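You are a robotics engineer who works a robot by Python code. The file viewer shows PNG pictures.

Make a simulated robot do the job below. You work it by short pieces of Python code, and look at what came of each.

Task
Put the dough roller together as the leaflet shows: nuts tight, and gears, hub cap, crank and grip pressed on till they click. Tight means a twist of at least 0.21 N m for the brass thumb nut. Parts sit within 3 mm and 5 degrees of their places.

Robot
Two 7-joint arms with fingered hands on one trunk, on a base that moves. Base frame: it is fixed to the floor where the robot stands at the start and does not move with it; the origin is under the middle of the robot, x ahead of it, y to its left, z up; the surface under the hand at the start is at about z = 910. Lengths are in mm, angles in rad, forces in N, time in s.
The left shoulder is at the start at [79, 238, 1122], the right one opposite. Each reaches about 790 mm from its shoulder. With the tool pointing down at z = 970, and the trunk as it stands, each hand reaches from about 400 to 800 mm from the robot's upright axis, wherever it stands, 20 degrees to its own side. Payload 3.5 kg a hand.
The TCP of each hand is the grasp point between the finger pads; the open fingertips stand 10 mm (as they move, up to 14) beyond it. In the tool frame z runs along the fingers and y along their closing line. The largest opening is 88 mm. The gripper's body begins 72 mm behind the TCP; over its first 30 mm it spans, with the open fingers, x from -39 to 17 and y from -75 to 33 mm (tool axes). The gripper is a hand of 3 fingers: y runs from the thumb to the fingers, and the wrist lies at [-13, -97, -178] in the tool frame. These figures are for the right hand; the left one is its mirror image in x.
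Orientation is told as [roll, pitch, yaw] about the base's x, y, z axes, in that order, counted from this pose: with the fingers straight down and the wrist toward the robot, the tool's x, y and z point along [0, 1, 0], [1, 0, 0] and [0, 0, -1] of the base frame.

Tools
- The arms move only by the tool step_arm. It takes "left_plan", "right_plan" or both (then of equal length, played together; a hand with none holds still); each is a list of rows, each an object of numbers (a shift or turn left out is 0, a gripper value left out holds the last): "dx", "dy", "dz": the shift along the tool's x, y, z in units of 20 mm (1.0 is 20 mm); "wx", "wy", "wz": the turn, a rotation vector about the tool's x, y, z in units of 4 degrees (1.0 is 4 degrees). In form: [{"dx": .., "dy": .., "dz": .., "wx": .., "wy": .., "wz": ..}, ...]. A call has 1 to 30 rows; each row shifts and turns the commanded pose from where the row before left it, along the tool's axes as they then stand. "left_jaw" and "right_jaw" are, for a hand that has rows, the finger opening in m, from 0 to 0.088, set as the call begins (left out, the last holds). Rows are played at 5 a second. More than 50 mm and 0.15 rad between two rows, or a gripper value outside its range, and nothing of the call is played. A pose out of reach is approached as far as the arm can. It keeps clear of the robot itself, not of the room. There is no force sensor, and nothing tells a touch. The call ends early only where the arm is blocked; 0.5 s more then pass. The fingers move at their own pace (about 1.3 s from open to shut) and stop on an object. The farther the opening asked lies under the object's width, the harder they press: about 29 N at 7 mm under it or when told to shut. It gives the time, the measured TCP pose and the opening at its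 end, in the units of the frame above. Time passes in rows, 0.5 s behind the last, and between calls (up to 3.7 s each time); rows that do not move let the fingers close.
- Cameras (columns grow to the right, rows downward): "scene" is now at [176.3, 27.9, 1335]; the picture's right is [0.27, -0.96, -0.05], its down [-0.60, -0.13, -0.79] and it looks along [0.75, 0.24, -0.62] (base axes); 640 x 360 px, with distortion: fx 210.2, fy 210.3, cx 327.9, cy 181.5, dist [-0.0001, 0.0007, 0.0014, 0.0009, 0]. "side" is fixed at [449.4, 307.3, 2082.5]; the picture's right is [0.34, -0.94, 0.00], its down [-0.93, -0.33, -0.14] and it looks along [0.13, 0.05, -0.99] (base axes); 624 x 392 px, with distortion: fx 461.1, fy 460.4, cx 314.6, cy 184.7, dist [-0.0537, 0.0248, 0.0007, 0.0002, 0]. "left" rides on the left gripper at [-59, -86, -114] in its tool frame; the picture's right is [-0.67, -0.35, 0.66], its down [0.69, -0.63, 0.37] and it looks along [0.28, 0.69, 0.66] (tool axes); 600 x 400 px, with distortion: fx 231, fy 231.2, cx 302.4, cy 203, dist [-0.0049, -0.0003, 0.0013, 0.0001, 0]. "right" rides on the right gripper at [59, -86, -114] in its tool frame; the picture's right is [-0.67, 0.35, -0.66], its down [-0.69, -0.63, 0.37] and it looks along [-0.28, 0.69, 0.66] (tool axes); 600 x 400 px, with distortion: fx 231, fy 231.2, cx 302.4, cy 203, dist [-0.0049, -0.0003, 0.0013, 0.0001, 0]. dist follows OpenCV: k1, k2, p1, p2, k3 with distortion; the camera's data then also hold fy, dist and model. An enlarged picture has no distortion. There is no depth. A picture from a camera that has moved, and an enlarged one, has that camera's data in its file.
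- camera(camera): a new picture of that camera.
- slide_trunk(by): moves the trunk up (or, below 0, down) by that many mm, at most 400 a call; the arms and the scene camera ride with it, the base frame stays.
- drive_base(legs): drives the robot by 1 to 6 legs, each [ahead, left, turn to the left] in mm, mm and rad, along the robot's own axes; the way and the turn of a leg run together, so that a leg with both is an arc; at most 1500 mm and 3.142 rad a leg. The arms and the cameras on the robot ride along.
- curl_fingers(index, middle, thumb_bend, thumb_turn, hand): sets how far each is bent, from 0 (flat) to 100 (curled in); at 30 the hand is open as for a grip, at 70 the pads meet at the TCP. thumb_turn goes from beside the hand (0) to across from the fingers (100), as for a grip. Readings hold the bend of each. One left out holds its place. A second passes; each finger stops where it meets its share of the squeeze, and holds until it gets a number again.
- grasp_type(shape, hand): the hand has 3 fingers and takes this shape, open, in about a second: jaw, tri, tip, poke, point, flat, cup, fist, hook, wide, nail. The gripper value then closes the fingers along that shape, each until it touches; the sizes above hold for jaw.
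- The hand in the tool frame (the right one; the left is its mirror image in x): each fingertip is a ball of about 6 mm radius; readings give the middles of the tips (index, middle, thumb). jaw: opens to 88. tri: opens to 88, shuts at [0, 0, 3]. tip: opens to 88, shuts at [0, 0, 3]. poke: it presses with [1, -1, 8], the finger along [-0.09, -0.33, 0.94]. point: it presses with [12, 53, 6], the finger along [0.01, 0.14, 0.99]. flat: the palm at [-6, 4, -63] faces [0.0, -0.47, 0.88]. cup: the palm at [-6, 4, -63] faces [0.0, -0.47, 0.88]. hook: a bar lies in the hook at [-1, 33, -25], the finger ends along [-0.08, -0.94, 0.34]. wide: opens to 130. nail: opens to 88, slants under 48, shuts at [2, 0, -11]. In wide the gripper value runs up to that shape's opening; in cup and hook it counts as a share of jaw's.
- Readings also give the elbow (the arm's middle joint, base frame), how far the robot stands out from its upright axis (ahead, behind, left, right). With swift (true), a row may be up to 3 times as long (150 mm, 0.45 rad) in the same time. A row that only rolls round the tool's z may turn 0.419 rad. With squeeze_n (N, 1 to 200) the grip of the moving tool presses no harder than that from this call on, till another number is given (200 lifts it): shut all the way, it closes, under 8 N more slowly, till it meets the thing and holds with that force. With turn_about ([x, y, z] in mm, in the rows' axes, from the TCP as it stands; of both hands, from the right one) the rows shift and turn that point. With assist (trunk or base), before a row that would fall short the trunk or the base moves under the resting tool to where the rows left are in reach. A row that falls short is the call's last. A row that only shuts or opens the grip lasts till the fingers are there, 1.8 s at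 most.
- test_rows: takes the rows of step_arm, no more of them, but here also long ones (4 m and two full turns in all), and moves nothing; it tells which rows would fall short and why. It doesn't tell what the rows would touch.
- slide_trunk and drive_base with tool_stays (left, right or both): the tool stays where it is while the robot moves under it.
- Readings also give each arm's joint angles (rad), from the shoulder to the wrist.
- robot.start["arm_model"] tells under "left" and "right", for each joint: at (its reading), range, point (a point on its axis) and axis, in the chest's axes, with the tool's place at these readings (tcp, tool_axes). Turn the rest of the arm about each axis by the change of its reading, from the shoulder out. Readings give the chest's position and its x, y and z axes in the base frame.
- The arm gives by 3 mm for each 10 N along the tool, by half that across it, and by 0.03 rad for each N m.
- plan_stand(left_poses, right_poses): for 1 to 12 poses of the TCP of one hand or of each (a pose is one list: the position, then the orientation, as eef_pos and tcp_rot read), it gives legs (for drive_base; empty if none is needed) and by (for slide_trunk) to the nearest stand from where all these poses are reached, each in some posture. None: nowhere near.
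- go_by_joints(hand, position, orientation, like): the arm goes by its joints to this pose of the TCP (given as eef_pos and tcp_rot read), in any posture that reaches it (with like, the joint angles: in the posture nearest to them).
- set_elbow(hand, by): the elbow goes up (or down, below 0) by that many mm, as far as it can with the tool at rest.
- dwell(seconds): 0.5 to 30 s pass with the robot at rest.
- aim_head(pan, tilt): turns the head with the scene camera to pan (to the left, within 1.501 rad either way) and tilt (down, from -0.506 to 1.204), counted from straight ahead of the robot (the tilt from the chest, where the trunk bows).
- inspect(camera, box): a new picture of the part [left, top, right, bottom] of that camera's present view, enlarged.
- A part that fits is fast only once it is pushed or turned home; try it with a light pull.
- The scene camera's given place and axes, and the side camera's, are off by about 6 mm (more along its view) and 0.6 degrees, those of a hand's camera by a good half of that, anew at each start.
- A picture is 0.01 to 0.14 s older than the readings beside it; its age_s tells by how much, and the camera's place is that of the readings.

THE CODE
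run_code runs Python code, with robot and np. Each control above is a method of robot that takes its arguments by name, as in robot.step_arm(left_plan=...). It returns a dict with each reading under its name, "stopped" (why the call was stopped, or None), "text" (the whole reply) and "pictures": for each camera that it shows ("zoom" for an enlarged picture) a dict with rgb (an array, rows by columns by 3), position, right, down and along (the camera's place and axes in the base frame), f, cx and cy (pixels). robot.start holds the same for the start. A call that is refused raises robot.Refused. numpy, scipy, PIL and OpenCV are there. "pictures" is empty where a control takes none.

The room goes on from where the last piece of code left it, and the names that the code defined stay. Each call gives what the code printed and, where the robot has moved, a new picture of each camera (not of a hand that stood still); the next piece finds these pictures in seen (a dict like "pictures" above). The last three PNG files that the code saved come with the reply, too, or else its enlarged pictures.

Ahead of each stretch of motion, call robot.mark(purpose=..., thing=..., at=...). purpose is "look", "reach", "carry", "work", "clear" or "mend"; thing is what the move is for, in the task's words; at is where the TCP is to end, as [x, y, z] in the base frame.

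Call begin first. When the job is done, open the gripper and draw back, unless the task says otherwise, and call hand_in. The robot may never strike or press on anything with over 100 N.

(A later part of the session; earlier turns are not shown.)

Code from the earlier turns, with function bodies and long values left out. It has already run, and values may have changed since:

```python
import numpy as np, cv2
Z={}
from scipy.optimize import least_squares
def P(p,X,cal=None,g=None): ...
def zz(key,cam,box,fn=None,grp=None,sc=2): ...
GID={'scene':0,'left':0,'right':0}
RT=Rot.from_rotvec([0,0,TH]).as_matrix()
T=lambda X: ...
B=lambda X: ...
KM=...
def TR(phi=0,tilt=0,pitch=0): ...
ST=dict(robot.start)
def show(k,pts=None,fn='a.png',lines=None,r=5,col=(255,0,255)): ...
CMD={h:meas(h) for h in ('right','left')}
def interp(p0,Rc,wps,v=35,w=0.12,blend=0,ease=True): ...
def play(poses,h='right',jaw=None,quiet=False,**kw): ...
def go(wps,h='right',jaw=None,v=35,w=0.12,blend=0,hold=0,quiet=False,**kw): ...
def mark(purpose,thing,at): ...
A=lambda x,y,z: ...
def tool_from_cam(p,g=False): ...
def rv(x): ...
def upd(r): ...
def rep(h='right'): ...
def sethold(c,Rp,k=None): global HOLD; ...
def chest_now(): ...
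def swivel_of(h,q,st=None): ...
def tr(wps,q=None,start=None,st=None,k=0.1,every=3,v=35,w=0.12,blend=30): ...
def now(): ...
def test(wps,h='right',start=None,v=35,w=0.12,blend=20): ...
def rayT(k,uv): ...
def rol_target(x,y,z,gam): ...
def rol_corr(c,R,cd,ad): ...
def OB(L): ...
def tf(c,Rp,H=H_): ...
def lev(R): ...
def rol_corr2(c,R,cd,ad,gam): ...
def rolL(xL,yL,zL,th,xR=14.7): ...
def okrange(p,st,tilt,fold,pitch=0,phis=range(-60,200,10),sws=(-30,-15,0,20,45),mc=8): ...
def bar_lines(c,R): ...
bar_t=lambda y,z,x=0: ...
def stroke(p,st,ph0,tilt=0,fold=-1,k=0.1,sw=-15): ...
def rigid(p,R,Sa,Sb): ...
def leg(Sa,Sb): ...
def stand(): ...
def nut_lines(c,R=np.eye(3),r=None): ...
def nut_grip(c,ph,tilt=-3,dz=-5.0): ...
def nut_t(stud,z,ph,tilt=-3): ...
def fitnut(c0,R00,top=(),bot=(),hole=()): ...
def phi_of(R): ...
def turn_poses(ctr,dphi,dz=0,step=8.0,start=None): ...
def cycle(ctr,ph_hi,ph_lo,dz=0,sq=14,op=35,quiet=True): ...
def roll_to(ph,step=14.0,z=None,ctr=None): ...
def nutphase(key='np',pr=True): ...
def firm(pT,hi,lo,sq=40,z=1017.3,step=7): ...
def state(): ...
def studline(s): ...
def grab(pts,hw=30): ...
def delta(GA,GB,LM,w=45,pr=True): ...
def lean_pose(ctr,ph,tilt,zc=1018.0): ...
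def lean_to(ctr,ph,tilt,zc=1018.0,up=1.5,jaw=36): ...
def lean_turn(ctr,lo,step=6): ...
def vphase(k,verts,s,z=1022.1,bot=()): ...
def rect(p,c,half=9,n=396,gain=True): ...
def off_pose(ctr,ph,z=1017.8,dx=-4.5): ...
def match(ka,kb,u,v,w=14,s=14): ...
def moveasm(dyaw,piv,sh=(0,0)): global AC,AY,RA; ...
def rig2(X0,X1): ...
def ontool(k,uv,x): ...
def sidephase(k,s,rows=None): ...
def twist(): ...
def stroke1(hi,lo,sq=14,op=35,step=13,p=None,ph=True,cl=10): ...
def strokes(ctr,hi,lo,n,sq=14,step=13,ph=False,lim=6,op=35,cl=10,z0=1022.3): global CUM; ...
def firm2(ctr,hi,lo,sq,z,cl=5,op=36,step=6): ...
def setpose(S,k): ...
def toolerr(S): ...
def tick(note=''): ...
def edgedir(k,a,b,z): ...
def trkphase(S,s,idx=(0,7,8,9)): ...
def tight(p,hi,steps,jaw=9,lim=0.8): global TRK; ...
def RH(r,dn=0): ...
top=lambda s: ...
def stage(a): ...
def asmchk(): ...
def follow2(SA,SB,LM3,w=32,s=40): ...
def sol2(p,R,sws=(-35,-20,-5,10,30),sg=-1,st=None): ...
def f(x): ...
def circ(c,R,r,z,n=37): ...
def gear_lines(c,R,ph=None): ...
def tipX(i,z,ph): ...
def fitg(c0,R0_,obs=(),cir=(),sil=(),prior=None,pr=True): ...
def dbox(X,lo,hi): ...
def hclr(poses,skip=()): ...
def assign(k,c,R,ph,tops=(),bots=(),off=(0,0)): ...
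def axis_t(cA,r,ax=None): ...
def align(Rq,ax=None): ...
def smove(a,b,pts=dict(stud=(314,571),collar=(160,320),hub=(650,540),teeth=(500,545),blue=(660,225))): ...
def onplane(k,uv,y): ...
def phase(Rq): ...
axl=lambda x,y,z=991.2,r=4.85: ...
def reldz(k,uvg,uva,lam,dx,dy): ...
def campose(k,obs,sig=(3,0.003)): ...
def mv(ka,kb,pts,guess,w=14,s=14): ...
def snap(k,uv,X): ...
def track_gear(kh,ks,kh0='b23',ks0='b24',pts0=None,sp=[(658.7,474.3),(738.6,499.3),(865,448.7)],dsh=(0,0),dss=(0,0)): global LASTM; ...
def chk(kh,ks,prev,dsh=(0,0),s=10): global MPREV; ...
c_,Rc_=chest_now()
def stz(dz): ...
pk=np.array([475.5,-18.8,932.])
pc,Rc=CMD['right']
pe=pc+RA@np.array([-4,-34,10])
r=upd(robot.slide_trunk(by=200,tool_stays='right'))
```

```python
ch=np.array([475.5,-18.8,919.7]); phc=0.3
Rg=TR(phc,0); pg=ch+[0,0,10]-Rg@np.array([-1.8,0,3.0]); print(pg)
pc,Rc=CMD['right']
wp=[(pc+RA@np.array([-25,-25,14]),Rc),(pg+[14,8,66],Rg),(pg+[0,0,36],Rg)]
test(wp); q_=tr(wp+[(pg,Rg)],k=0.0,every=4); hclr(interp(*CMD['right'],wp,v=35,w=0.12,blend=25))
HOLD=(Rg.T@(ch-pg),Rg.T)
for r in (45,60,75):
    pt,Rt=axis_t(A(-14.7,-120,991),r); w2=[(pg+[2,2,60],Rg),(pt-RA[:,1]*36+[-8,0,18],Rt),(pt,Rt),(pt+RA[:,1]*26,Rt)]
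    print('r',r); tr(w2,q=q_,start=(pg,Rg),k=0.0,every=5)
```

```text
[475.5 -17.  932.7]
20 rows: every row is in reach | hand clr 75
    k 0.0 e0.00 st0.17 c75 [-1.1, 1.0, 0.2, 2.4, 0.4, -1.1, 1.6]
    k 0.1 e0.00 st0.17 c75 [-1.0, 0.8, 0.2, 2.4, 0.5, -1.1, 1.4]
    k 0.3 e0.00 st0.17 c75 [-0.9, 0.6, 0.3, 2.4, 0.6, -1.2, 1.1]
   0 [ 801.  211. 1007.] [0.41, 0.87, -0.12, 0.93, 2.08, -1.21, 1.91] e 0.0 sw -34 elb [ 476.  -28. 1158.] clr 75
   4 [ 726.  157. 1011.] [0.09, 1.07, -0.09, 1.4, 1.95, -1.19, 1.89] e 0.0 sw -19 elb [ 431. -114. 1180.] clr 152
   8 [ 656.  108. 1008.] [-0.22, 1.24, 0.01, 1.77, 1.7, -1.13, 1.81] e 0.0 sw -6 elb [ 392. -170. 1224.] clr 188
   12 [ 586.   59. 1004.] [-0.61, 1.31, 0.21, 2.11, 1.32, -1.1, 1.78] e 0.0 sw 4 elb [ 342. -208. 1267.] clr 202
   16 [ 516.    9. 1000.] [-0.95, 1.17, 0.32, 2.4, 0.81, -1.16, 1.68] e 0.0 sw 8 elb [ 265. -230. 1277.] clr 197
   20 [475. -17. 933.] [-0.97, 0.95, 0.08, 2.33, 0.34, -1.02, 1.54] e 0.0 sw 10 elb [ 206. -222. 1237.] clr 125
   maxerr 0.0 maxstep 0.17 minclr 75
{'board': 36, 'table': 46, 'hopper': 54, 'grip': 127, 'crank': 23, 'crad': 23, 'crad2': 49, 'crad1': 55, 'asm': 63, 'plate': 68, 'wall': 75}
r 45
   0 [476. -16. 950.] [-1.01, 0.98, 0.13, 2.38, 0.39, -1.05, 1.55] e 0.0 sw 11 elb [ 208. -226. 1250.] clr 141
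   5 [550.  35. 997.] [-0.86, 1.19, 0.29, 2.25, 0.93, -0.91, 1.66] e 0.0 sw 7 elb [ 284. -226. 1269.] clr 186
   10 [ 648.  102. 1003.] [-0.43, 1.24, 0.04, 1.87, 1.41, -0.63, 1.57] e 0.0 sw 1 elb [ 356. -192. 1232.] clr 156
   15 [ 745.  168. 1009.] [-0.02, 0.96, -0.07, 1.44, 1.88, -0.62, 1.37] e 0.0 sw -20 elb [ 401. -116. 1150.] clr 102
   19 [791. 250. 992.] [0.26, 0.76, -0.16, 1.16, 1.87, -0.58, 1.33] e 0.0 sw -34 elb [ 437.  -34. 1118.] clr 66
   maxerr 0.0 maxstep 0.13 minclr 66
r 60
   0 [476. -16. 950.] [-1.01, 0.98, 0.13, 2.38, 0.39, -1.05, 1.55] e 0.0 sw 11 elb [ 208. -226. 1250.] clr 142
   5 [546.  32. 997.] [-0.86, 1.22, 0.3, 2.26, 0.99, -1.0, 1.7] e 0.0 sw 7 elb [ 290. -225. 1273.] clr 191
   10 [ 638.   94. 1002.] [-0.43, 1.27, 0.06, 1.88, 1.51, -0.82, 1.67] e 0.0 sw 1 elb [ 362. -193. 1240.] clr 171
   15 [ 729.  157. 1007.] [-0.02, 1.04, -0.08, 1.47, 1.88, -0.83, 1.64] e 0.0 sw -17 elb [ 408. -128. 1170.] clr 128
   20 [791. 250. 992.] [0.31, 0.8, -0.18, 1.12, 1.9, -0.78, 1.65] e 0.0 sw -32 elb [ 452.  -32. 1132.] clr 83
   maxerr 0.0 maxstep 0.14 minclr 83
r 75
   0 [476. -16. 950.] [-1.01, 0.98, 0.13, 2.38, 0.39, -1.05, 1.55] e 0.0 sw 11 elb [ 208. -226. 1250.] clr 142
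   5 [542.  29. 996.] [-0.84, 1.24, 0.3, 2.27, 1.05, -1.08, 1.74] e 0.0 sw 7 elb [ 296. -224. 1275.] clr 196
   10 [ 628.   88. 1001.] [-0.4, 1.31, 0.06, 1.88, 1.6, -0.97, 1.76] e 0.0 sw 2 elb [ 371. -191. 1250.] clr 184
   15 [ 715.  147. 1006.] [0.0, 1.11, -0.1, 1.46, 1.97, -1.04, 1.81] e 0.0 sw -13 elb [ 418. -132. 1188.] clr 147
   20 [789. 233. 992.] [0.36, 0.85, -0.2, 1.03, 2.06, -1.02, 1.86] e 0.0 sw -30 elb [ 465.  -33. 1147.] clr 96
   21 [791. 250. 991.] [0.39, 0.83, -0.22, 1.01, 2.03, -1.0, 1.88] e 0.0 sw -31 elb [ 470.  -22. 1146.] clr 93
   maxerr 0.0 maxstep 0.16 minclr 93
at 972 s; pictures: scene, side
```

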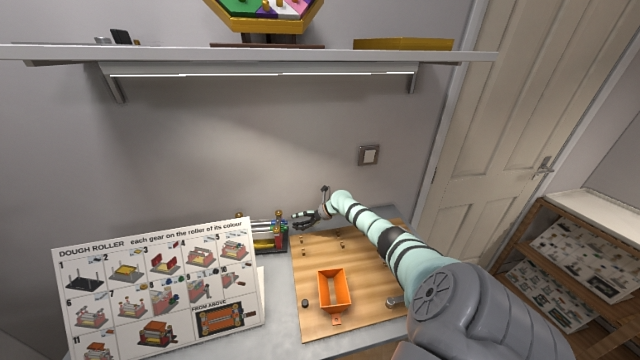

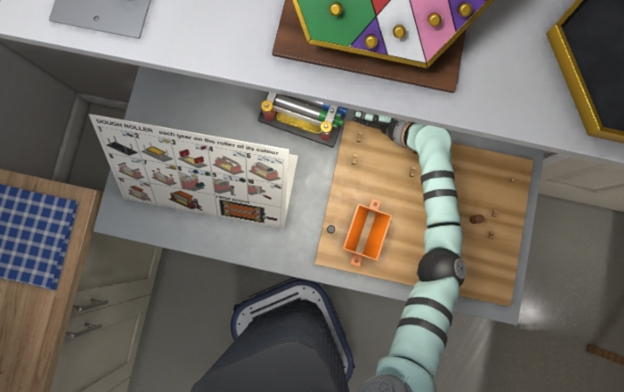

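```python
mark('reach','crank',pg)
go(wp,blend=25,jaw=36)
zz('k0','right',[225,185,385,305]); 
def crank_lines(c,R,L=55.2):
    Ls=[circ(c,R,10.5,0),circ(c,R,10.5,10),circ(c,R,10.5,20.6),circ(c,R,9.2,21.9)]
    cp_=c+R@np.array([L,0,0]); Ls+=[circ(cp_,R,4.85,21.9),circ(cp_,R,4.85,35),circ(cp_,R,3.6,36.2)]
    Ls+=[[B(c+R@np.array(x)) for x in ((8,s*7.3,z),(L+7.3,s*7.3,z))] for s in (1,-1) for z in (11.9,21.9)]
    return Ls
Rk=rv([0,0,-90.3]); show('k0',None,'a.png',crank_lines(ch,Rk))
zz('k1','side',[405,255,465,295]); show('k1',None,'b.png',crank_lines(ch,Rk))
```

```text
t=976.9 right cmd [475.5 -17.  968.7] err [ 3.7 -2.3  0.8] [-0.22, -0.13, 0.17] eeferr [ 1.8 -2.9  0.4] w 35.7 elb [ 197. -222. 1259.] q [-1.05, 0.96, 0.23, 2.42, 0.48, -1.06, 1.48]
at 977 s; pictures: scene, right, side, a.png, b.png
```

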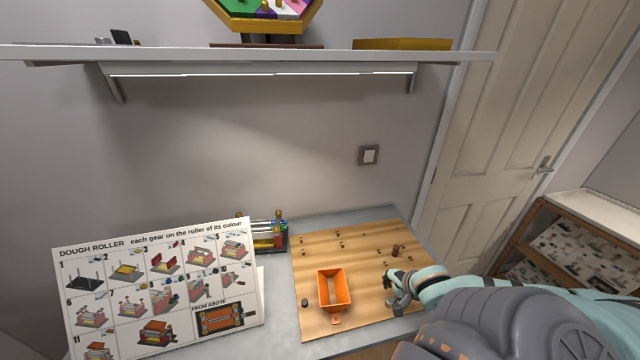

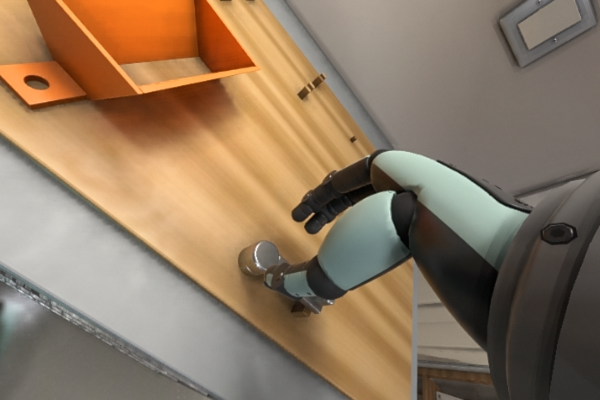

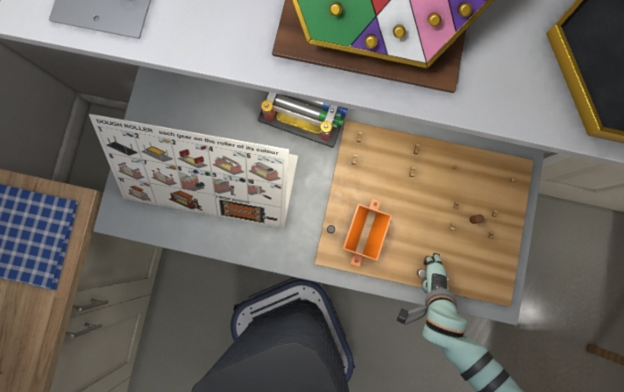

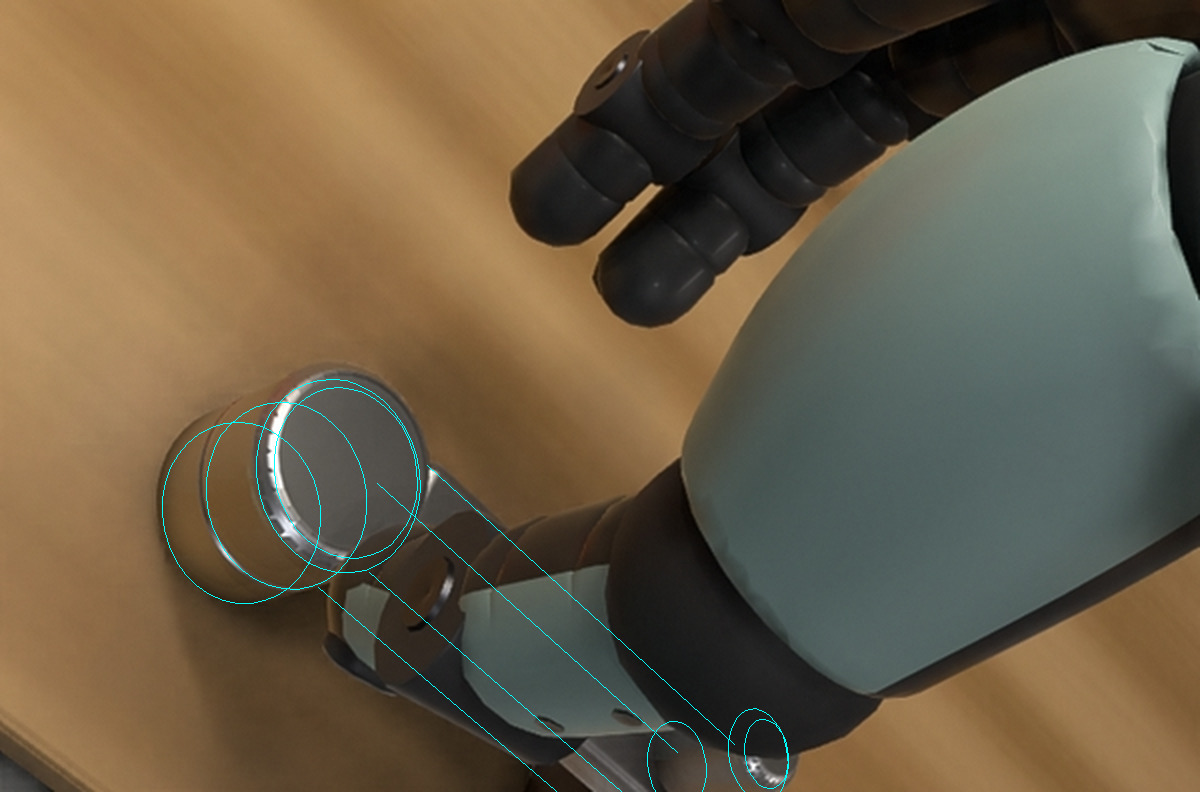

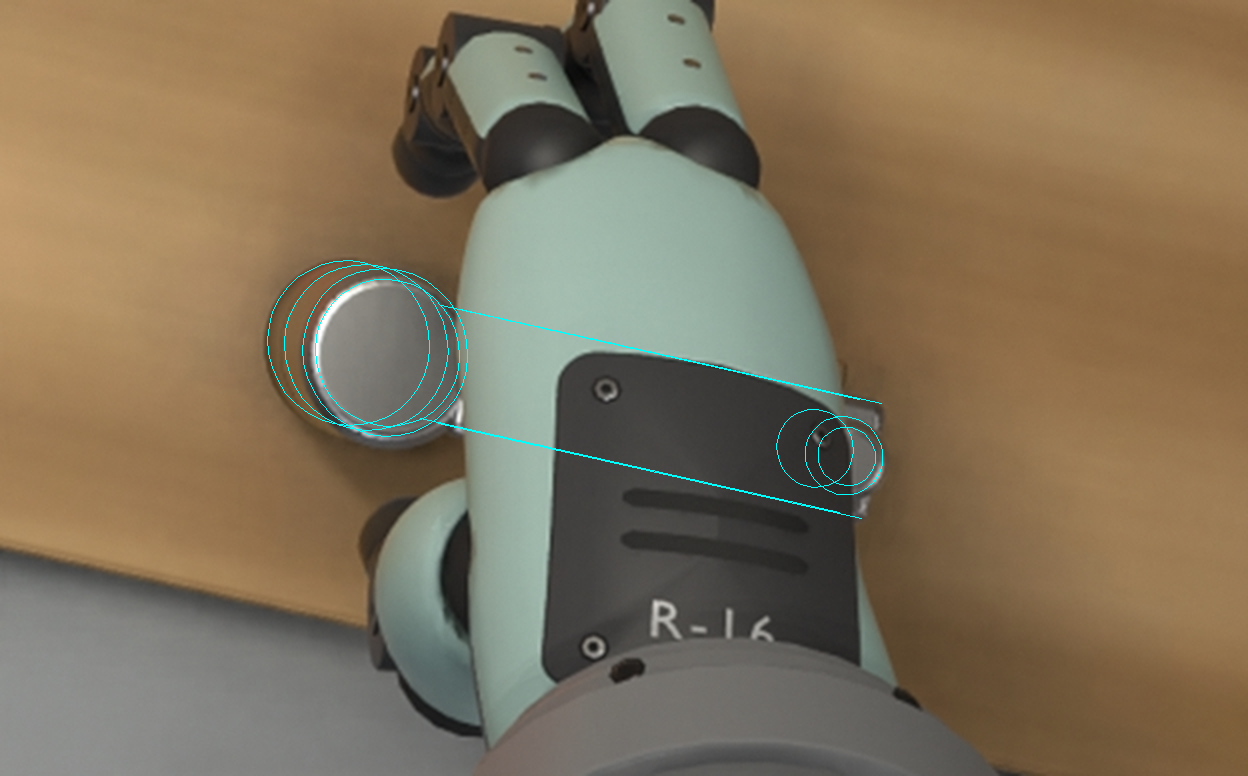

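```python
for rr in (10.5,11,11.3):
    cir=[('k0',uv,rr,0.5) for uv in ((158,490),(171,445),(166,545),(200,584))]+[('k0',uv,rr,10) for uv in ((200,480),(212,435),(215,545),(240,572))]+[('k0',uv,rr,20.6) for uv in ((335,363),(400,388),(428,450),(254,460),(275,395),(270,530))]
    c1,R1=fitg(ch,Rk,cir=cir,prior=[5,5,0.05,.05,.05,.05])
    pn,Rn=tool_from_cam('k0',True); print(rr,'hub in tool',Rn.T@(c1-pn))
cs=[('k1',uv,11,20.6) for uv in ((390,448),(340,432),(440,432),(300,360),(380,266))]+[('k1',uv,11,0.5) for uv in ((264,340),(285,282),(330,258),(283,405))]
fitg(ch,Rk,cir=cs,prior=[5,5,0.05,.05,.05,.05])
show('k1',{n:B(pn+Rn@np.array(x)) for n,x in zip('imt',[(4.7,23.7,3),(-9,23.7,3),(0,-24.5,2.5)])},'b.png')
```

```text
fit [476.  -17.7 919.8] [0.02, -0.0, 0.0] sd [0.05, 0.05, 0.05, 0.05, 0.05, 0.05] res [ -2.  -4.  -4.  -4.  -1.   0.  -7.  -8.  -7. -17. -15.   2.   2.  -6.   0.   0.   3.   0.  -0.   0.]
10.5 hub in tool [ 1.8 -3.3 49.7]
fit [476.2 -18.1 919.8] [0.03, -0.01, -0.0] sd [0.05, 0.05, 0.05, 0.05, 0.05, 0.05] res [ -2.  -3.  -3.  -1.  -1.   1.  -5.  -5.  -3. -12.  -8.   3.   3.  -4.   0.   0.   2.   1.  -0.  -0.]
11 hub in tool [ 1.4 -3.1 49.7]
fit [476.3 -18.4 919.8] [0.03, -0.01, 0.0] sd [0.05, 0.05, 0.05, 0.05, 0.05, 0.05] res [-2. -3. -3.  1. -1.  1. -4. -3. -2. -9. -4.  3.  3. -3.  0.  0.  1.  1. -0.  0.]
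11.3 hub in tool [ 1.1 -3.  49.8]
fit [474.9 -18.7 919.7] [0.04, -0.03, -0.0] sd [0.06, 0.07, 0.05, 0.05, 0.05, 0.05] res [-4. -1. -5.  2. -3.  1. -4. -5. -3. -0.  0.  0.  1. -1. -0.]
at 977 s; pictures: b.png
```

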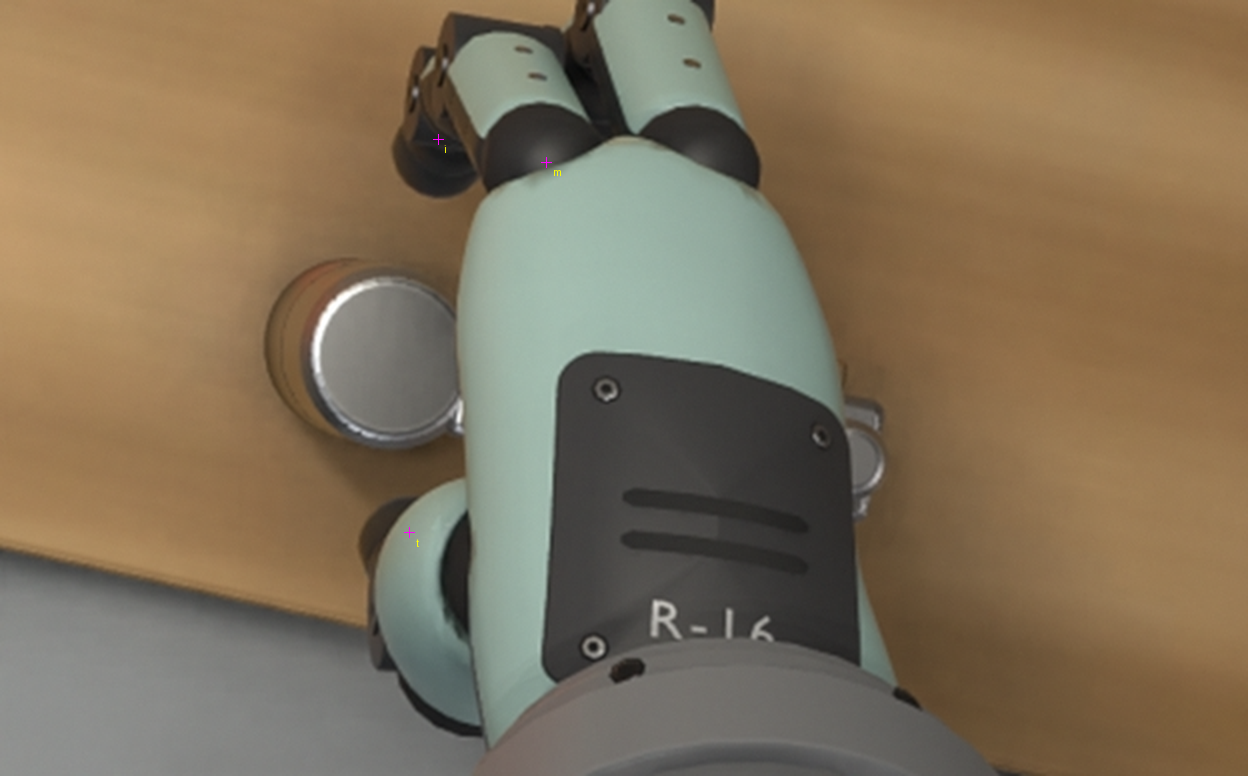

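```python
pc,Rc=CMD['right']; d=Rn@(np.array([1.1,-3.0,49.7])-np.array([-1.9,-0.3,12.5]))
go([(pc+[d[0]*0.6,d[1],-12],Rc),(pc+d*[0.6,1,1],Rc)],v=13,blend=4)
KR=11.2
def crank_lines(c,R,L=55.2):
    Ls=[circ(c,R,KR,0.3),circ(c,R,KR,10),circ(c,R,KR,20.6),circ(c,R,9.6,21.9)]
    cp_=c+R@np.array([L,0,0]); Ls+=[circ(cp_,R,4.85,21.9),circ(cp_,R,4.85,35),circ(cp_,R,3.6,36.2)]
    Ls+=[[B(c+R@np.array(x)) for x in ((8,s*7.3,z),(L+7.3,s*7.3,z))] for s in (1,-1) for z in (11.9,21.9)]
    return Ls
zz('k2','right',[245,195,345,270]); show('k2',None,'a.png',crank_lines(c1,R1))
zz('k3','side',[405,255,465,295]); pn,Rn=now(); show('k3',{n:B(pn+Rn@np.array(x)) for n,x in zip('imt',[(4.7,23.7,3),(-9,23.7,3),(0,-24.5,2.5)])},'b.png'); print(Rn.T@(c1-pn))
```

```text
t=978.1 right cmd [473.9 -14.2 931.5] err [ 4.  -2.4 -0. ] [-0.15, -0.2, 0.19] eeferr [ 1.8 -2.5 -0.2] w 35.7 elb [ 192. -217. 1228.] q [-0.96, 0.89, 0.11, 2.32, 0.37, -1.02, 1.45] 
[-1.8 -1.7 11.7]
at 978 s; pictures: scene, right, side, a.png, b.png
```

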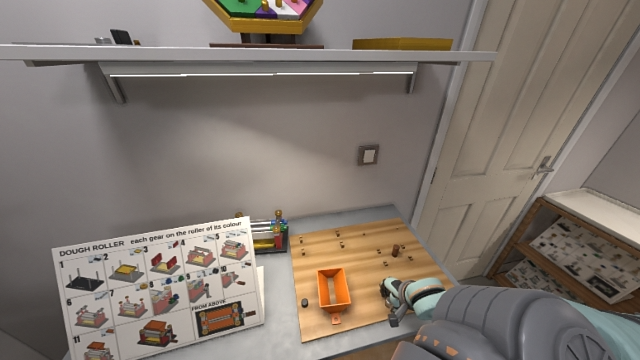

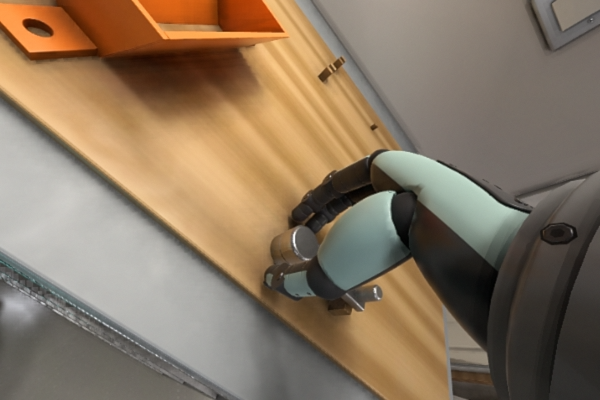

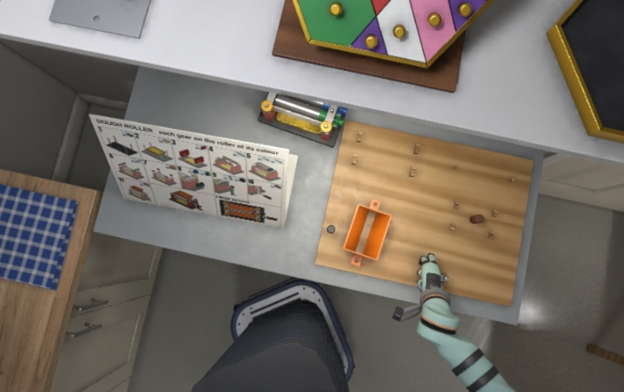

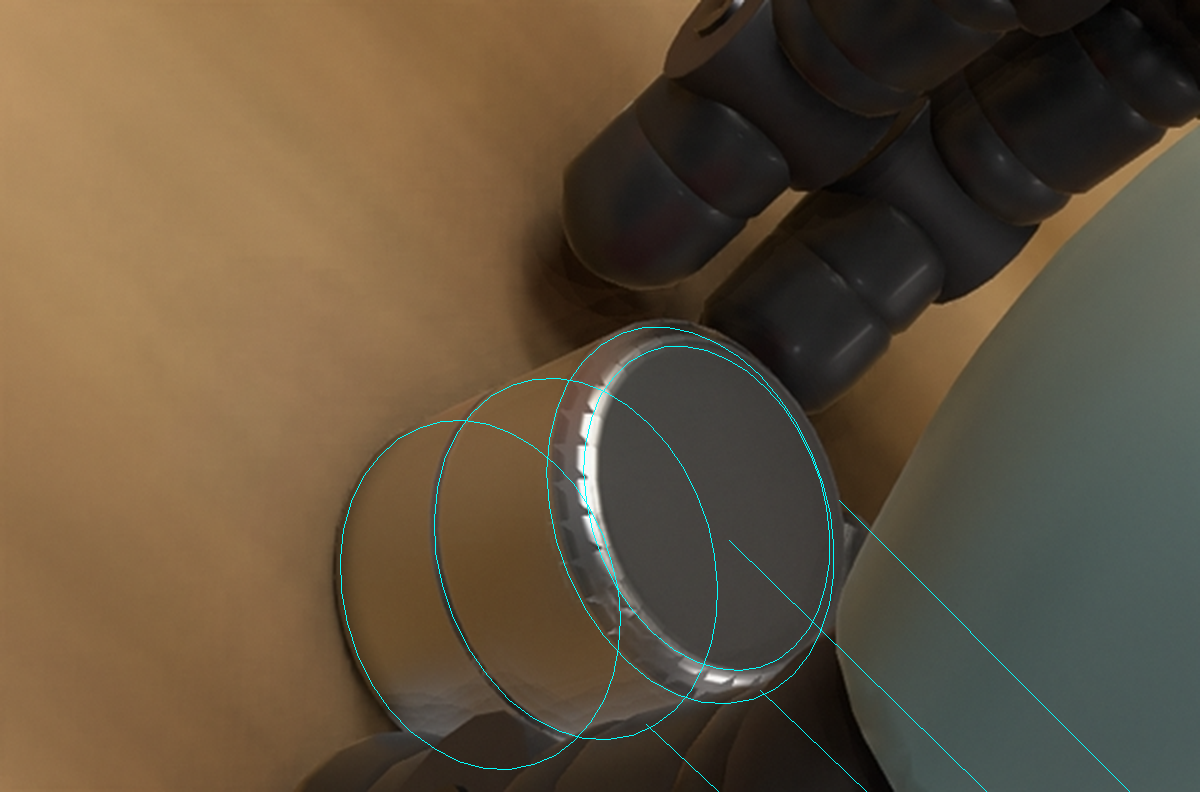

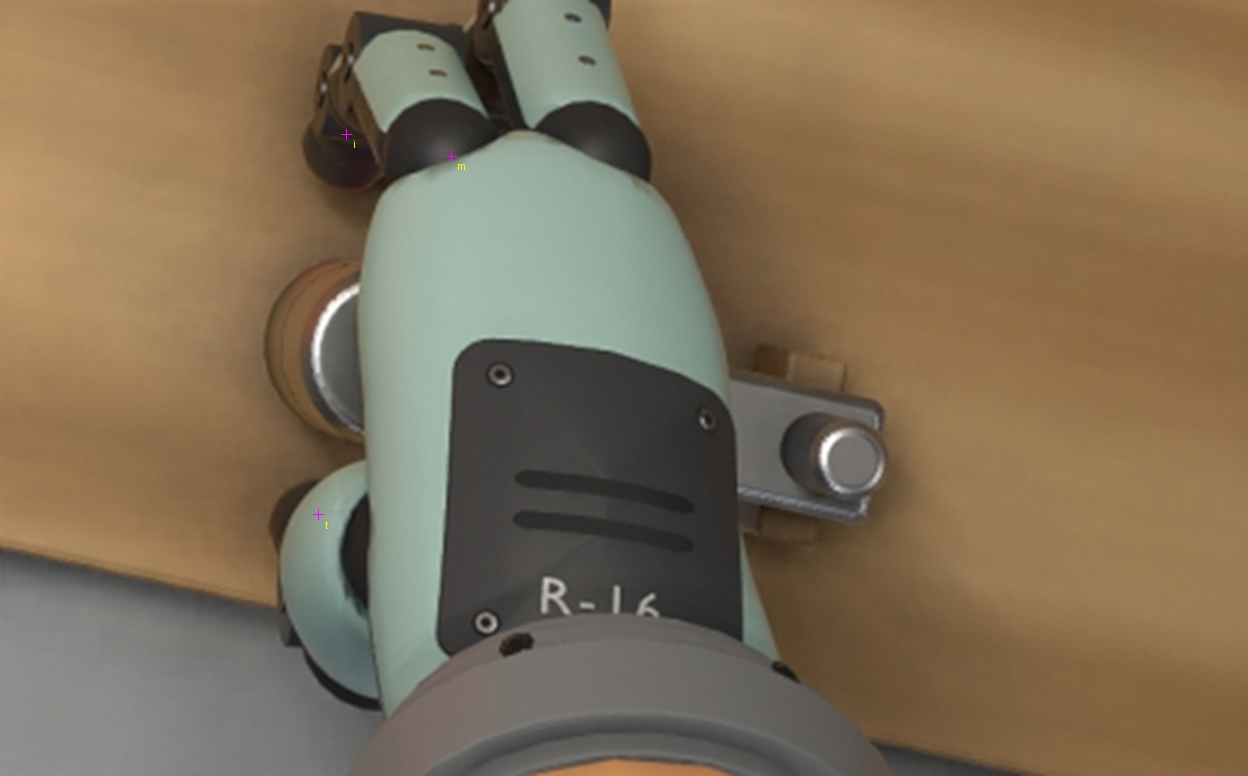

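```python
pc,Rc=CMD['right']
go([(pc+[-1.3,0,0.8],Rc)],v=12,quiet=True)
play([CMD['right']],jaw=7,squeeze_n=12); print(ST['right_fingertips'])
zz('k4','right',[245,195,400,325],'a.png')
pc,Rc=CMD['right']; mark('carry','crank',A(-14.7,-108,991))
go([(pc+[0,0,14],Rc)],v=7); print(ST['right_fingertips'])
zz('k5','right',[245,195,400,325],'b.png')
```

```text
t=979.9 right cmd [472.6 -14.2 932.3] err [ 4.3 -3.  -0.6] [-0.28, -0.2, 0.14] eeferr [ 3.  -3.  -2.1] w 18.0 elb [ 189. -216. 1229.] q [-0.97, 0.89, 0.11, 2.32, 0.37, -1.02, 1.44] 
[[5.8, 14.1, 2.5], [-8.9, 14.7, 3.2], [-0.3, -14.2, 2.2]]
t=981.0 right cmd [472.6 -14.2 946.3] err [ 4.6 -3.1 -1. ] [-0.15, -0.16, 0.19] eeferr [ 2.6 -4.5 -1.3] w 17.6 elb [ 194. -217. 1241.] q [-0.99, 0.92, 0.14, 2.35, 0.4, -1.03, 1.47] 
[[5.2, 13.8, 3.2], [-8.9, 14.7, 3.2], [-0.3, -14.2, 2.2]]
at 981 s; pictures: scene, right, side, a.png, b.png
```

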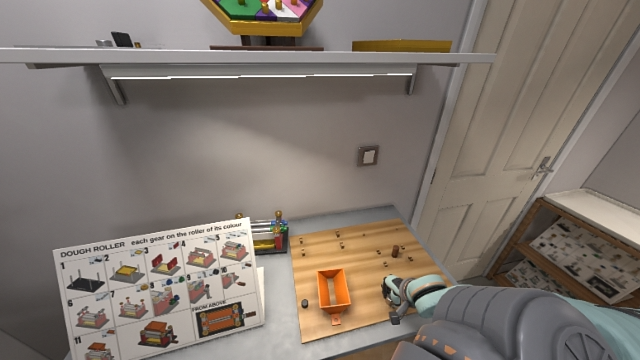

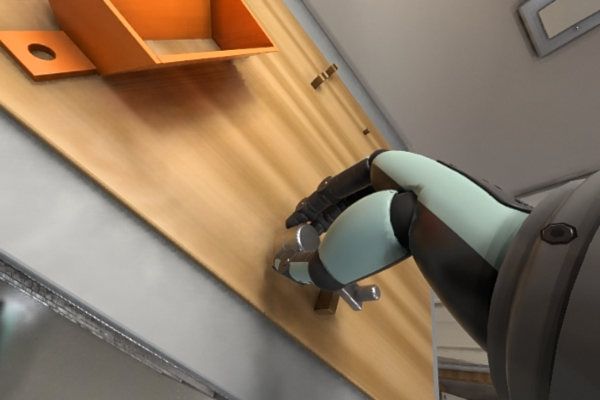

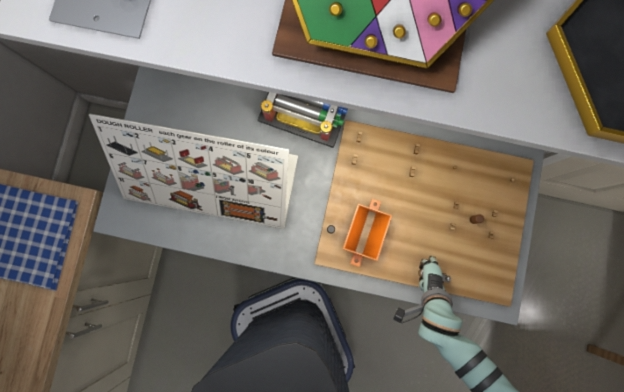

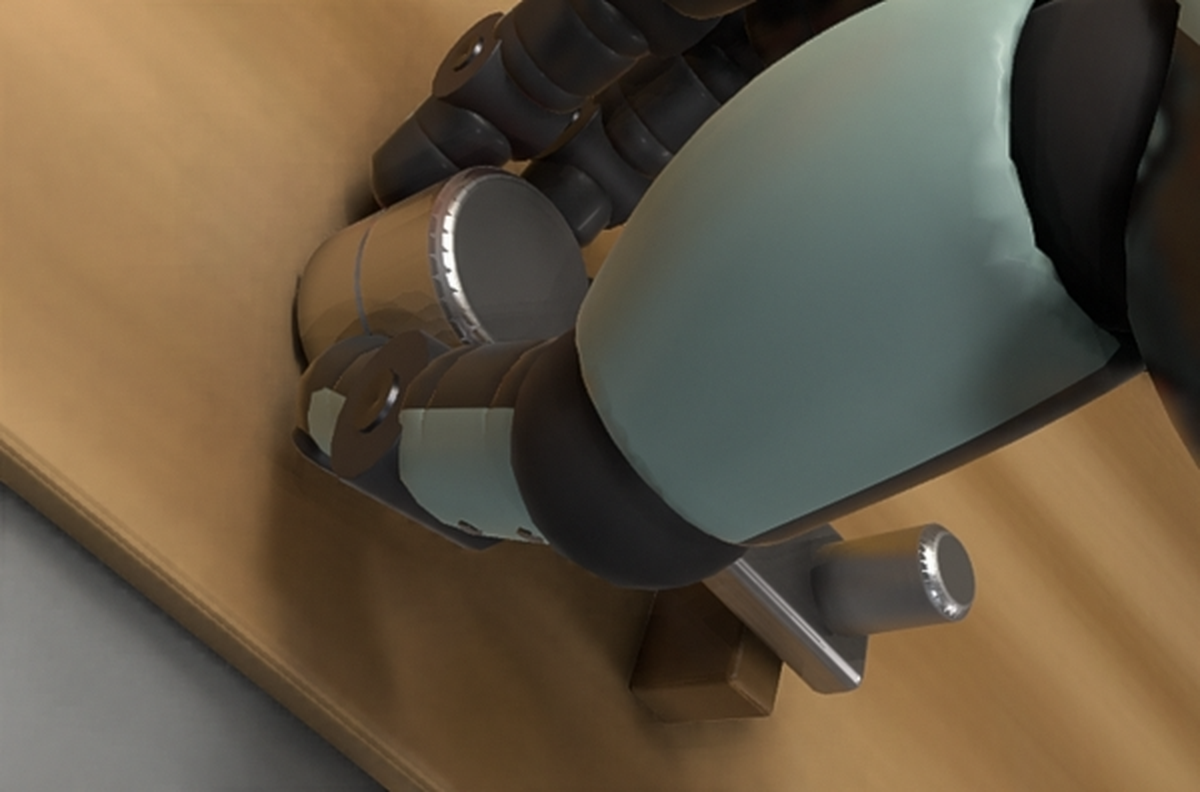

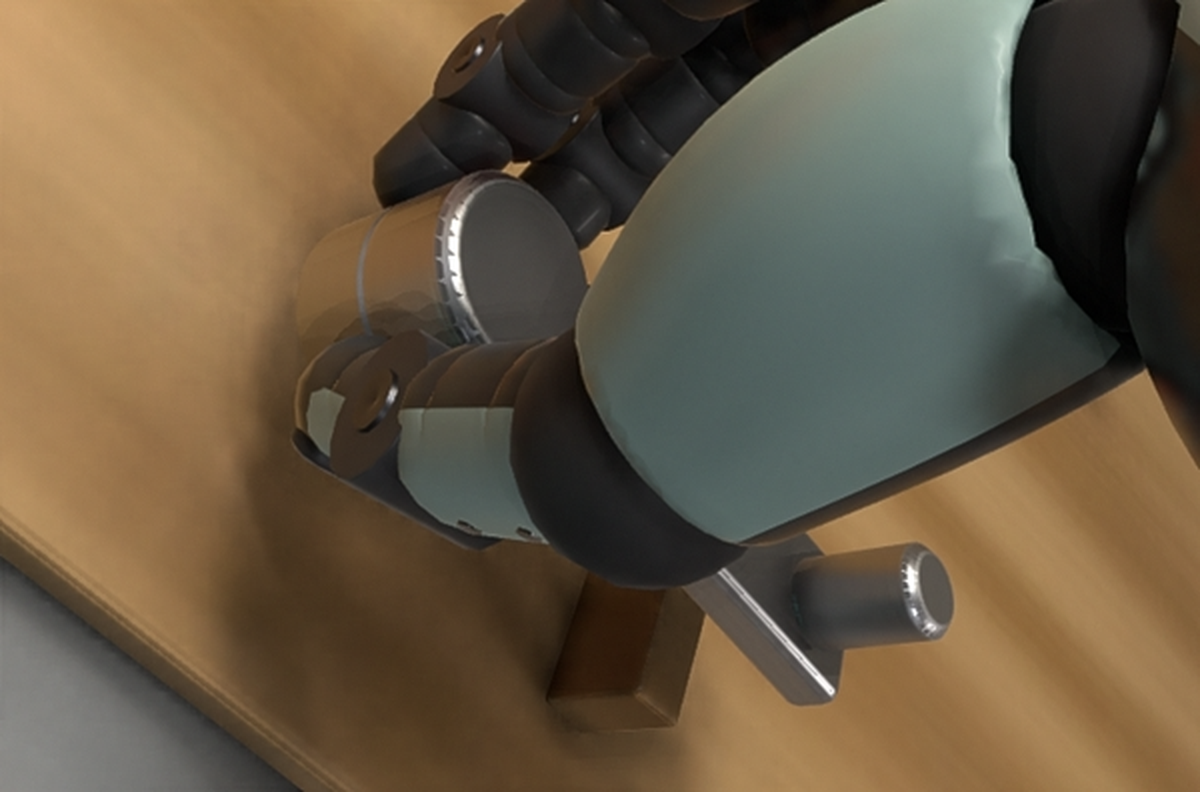

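```python
pc,Rc=CMD['right']
go([(pc+[1,1,16],Rc)],v=5); print(ST['right_fingertips'])
zz('k6','right',[245,195,400,325],'b.png')
print(mv('k5','k6',[(930,592),(825,685),(470,250),(362,270)],[(930,592),(825,685),(470,250),(362,270)],w=14,s=16))
```

```text
t=982.4 right cmd [473.6 -13.2 962.3] err [ 3.4 -4.5  0.8] [-0.23, -0.19, 0.13] eeferr [ 0.8 -3.8 -2. ] w 18.0 elb [ 198. -223. 1251.] q [-1.02, 0.94, 0.19, 2.4, 0.44, -1.06, 1.48] 
[[5.2, 12.6, 2.3], [-8.9, 14.7, 3.2], [-0.3, -14.2, 2.2]]
[(array([930.2, 592.8]), 0.97), (array([824.7, 685.5]), 0.98), (array([469.7, 250.2]), 1.0), (array([362. , 270.1]), 0.83)]
at 982 s; pictures: scene, right, side, b.png
```

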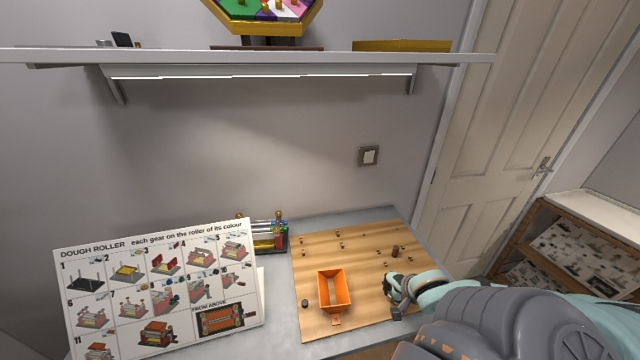

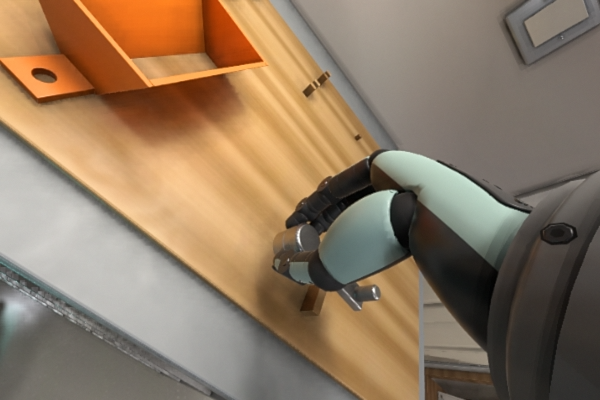

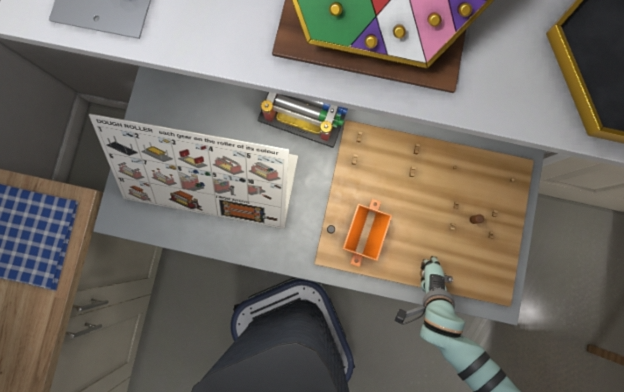

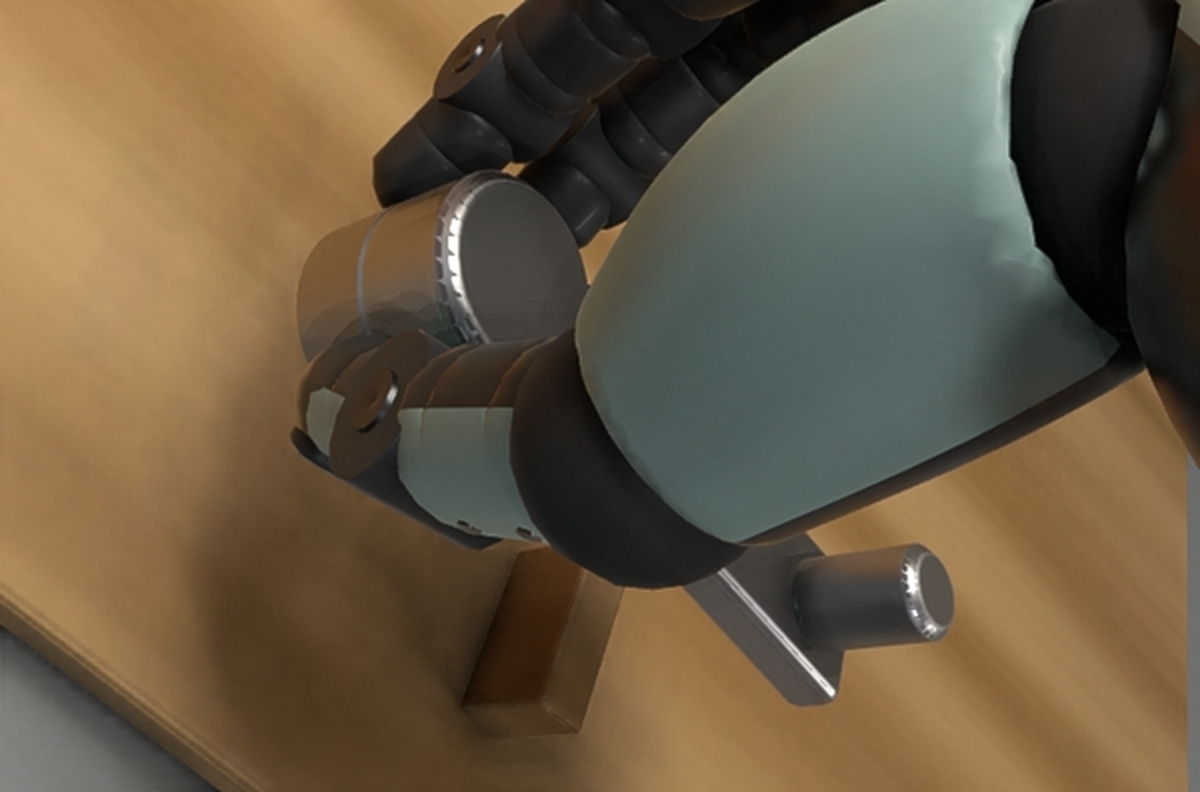

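```python
zz('k7','right',[255,210,335,265],'a.png'); zz('k8','side',[410,258,460,294],'b.png')
```

```text
at 982 s; pictures: a.png, b.png
```

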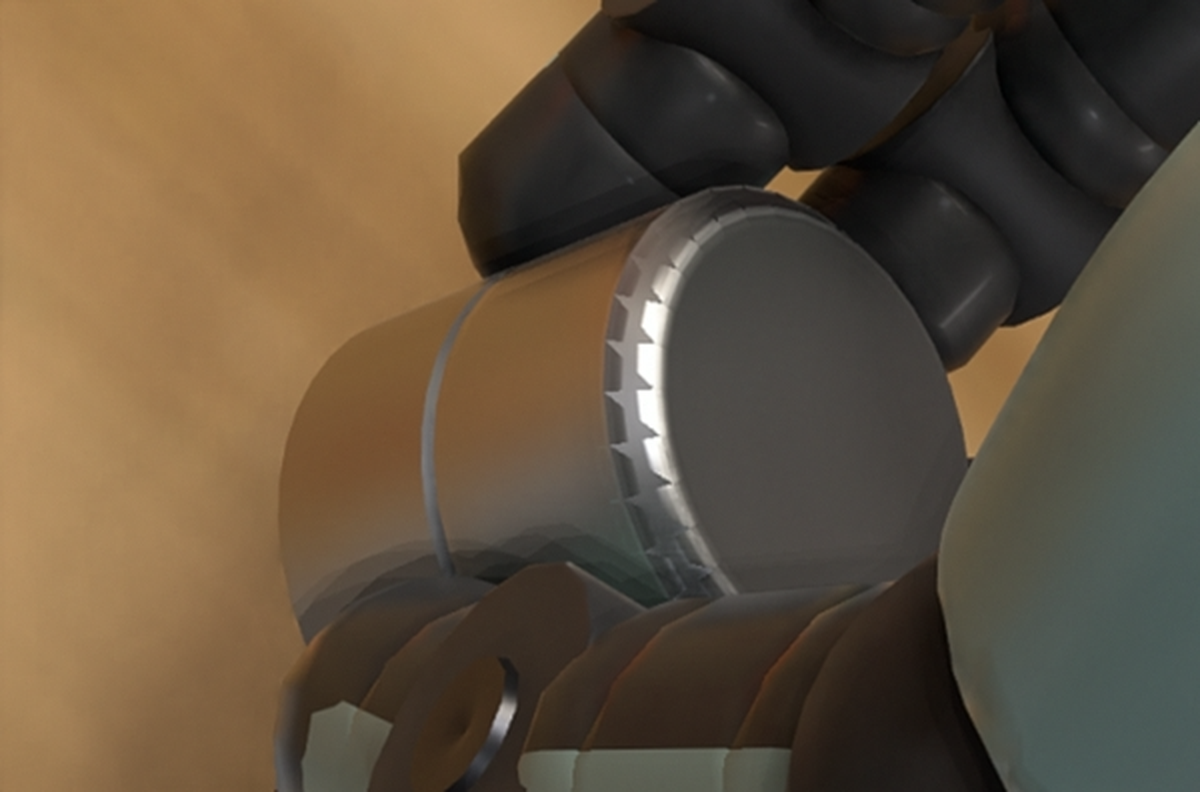

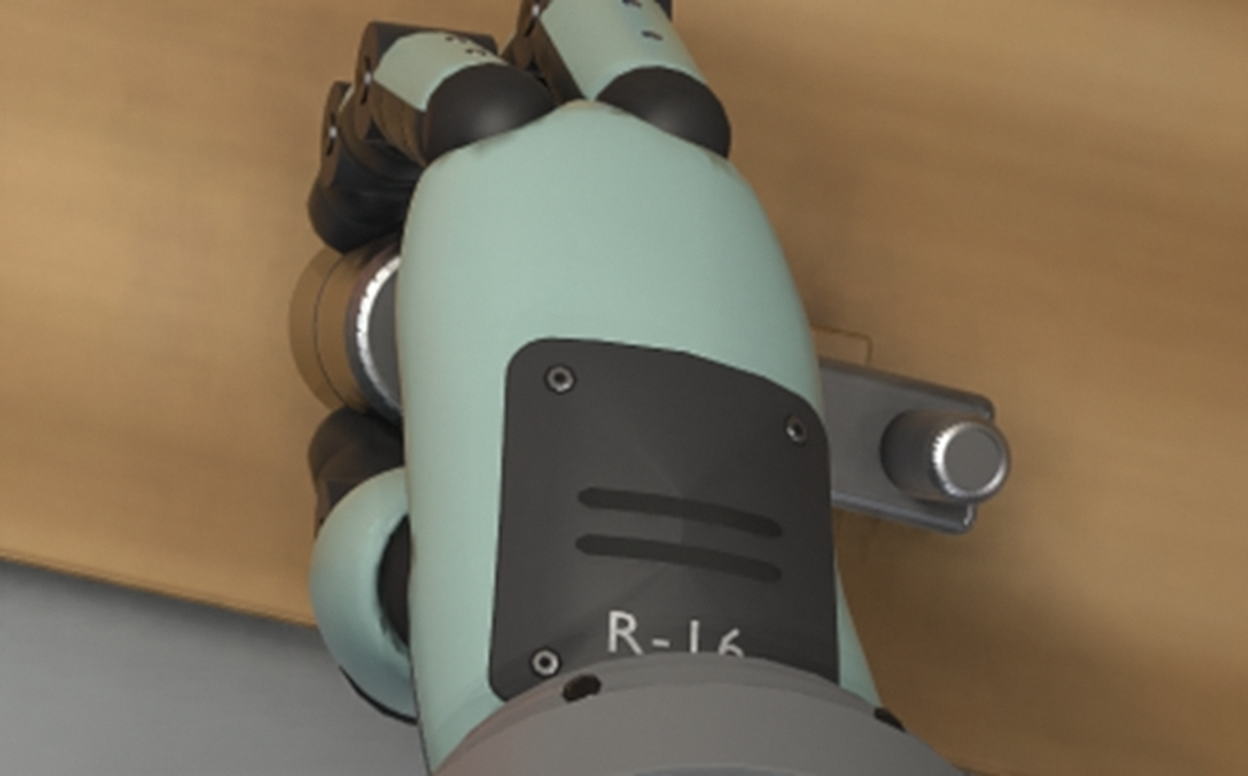

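```python
K2=dict(bot=[(335,570),(346,490),(353,655),(392,718)],gro=[(434,520),(447,448),(450,615),(500,700)],flat=[(598,470),(621,386),(680,348),(626,590),(700,664),(800,420),(838,560)],low=[(552,480),(566,556),(560,410)])
def resid(k,c,R,uv,rr,z):
    th=np.linspace(0,2*np.pi,721); q=P(Z[k],(c+(np.c_[np.cos(th),np.sin(th),0*th]*rr+[0,0,z])@R.T)@RT.T+B([0,0,0])); j=np.argmin(((q[:-1]-uv)**2).sum(1)); t=q[(j+1)%720]-q[j-1 if j else 719]; return np.array([t[1],-t[0]])@(uv-q[j])/np.linalg.norm(t)
def f(x):
    c=np.array([x[0],x[1],919.7]); r=[]
    for n,(rr,z) in dict(bot=(x[2],0.0),gro=(x[2],x[3]),flat=(x[4],x[5]),low=(x[2],x[6])).items(): r+=[resid('k2',c,Rk,np.array(uv,float),rr,z) for uv in K2[n]]
    return np.array(r+[(x[2]-11.2)*5,(x[5]-21.9)*3])
s=least_squares(f,[476,-18,11.2,10,9.4,21.9,20.2],diff_step=1e-4,x_scale=1); print(s.x.round(2).tolist(),s.fun.round(0)); KD=s.x[2:]
pn,Rn=tool_from_cam('k7',True); c0=pn+Rn@np.array([-1.8,-0.5,12.3])
K7=dict(bot=[(279,510),(293,420),(335,352),(292,605)],gro=[(427,440),(440,365),(470,305),(441,545)],flat=[(667,380),(690,275),(745,222),(690,515),(735,590),(880,270),(950,385)],low=[(605,370),(622,280),(615,480)])
def kcir(k,K): return [(k,uv,rr,z) for n,(rr,z) in dict(bot=(KD[0],0.0),gro=(KD[0],KD[1]),flat=(KD[2],KD[3]),low=(KD[0],KD[4])).items() for uv in K.get(n,[])]
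c5,R5=fitg(c0,Rk,obs=[('k6',(935,591),(55.2,0,36.2))],cir=kcir('k7',K7),sil=[('k7',(560,247),KD[0]),('k7',(420,309),KD[0])],prior=[5,5,5,10,10,10])
sethold(c5,R5,'k7'); print(HOLD[0],HOLD[1].round(3).tolist())
def crank_lines(c,R,L=55.2):
    Ls=[circ(c,R,KD[0],0),circ(c,R,KD[0],KD[1]),circ(c,R,KD[0],KD[4]),circ(c,R,KD[2],KD[3])]
    cp_=c+R@np.array([L,0,0]); Ls+=[circ(cp_,R,4.85,21.9),circ(cp_,R,4.85,35),circ(cp_,R,3.6,36.2)]
    Ls+=[[B(c+R@np.array(x)) for x in ((8,s*7.7,z),(L+6,s*7.7,z))] for s in (1,-1) for z in (13,21.5)]
    return Ls
show('k6',None,'a.png',crank_lines(c5,R5)); show('k8',None,'b.png',crank_lines(c5,R5))
```

```text
[476.73, -19.08, 12.05, 10.04, 9.6, 21.94, 21.19] [-1. -5.  1.  4.  1. -0.  0. -1.  3.  2. -1. -2. -3. -0.  1. -0. -0.  1.  4.  0.]
fit [477.  -19.6 953.5] [3.06, 2.01, -0.93] sd [0.11, 0.06, 0.12, 0.08, 0.13, 0.15] res [ 4.  0. -1. -3. -1. -0. -1.  0.  1.  2.  4.  1. -5. -1. -0. -4. -2. -2.  1. -5. -3. -6.  0. -0.  1.  0.  0. -0.]
[-1.9 -0.1  9.6] [[-0.998, -0.028, -0.058], [-0.03, 0.999, 0.037], [0.057, 0.039, -0.998]]
at 982 s; pictures: a.png, b.png
```

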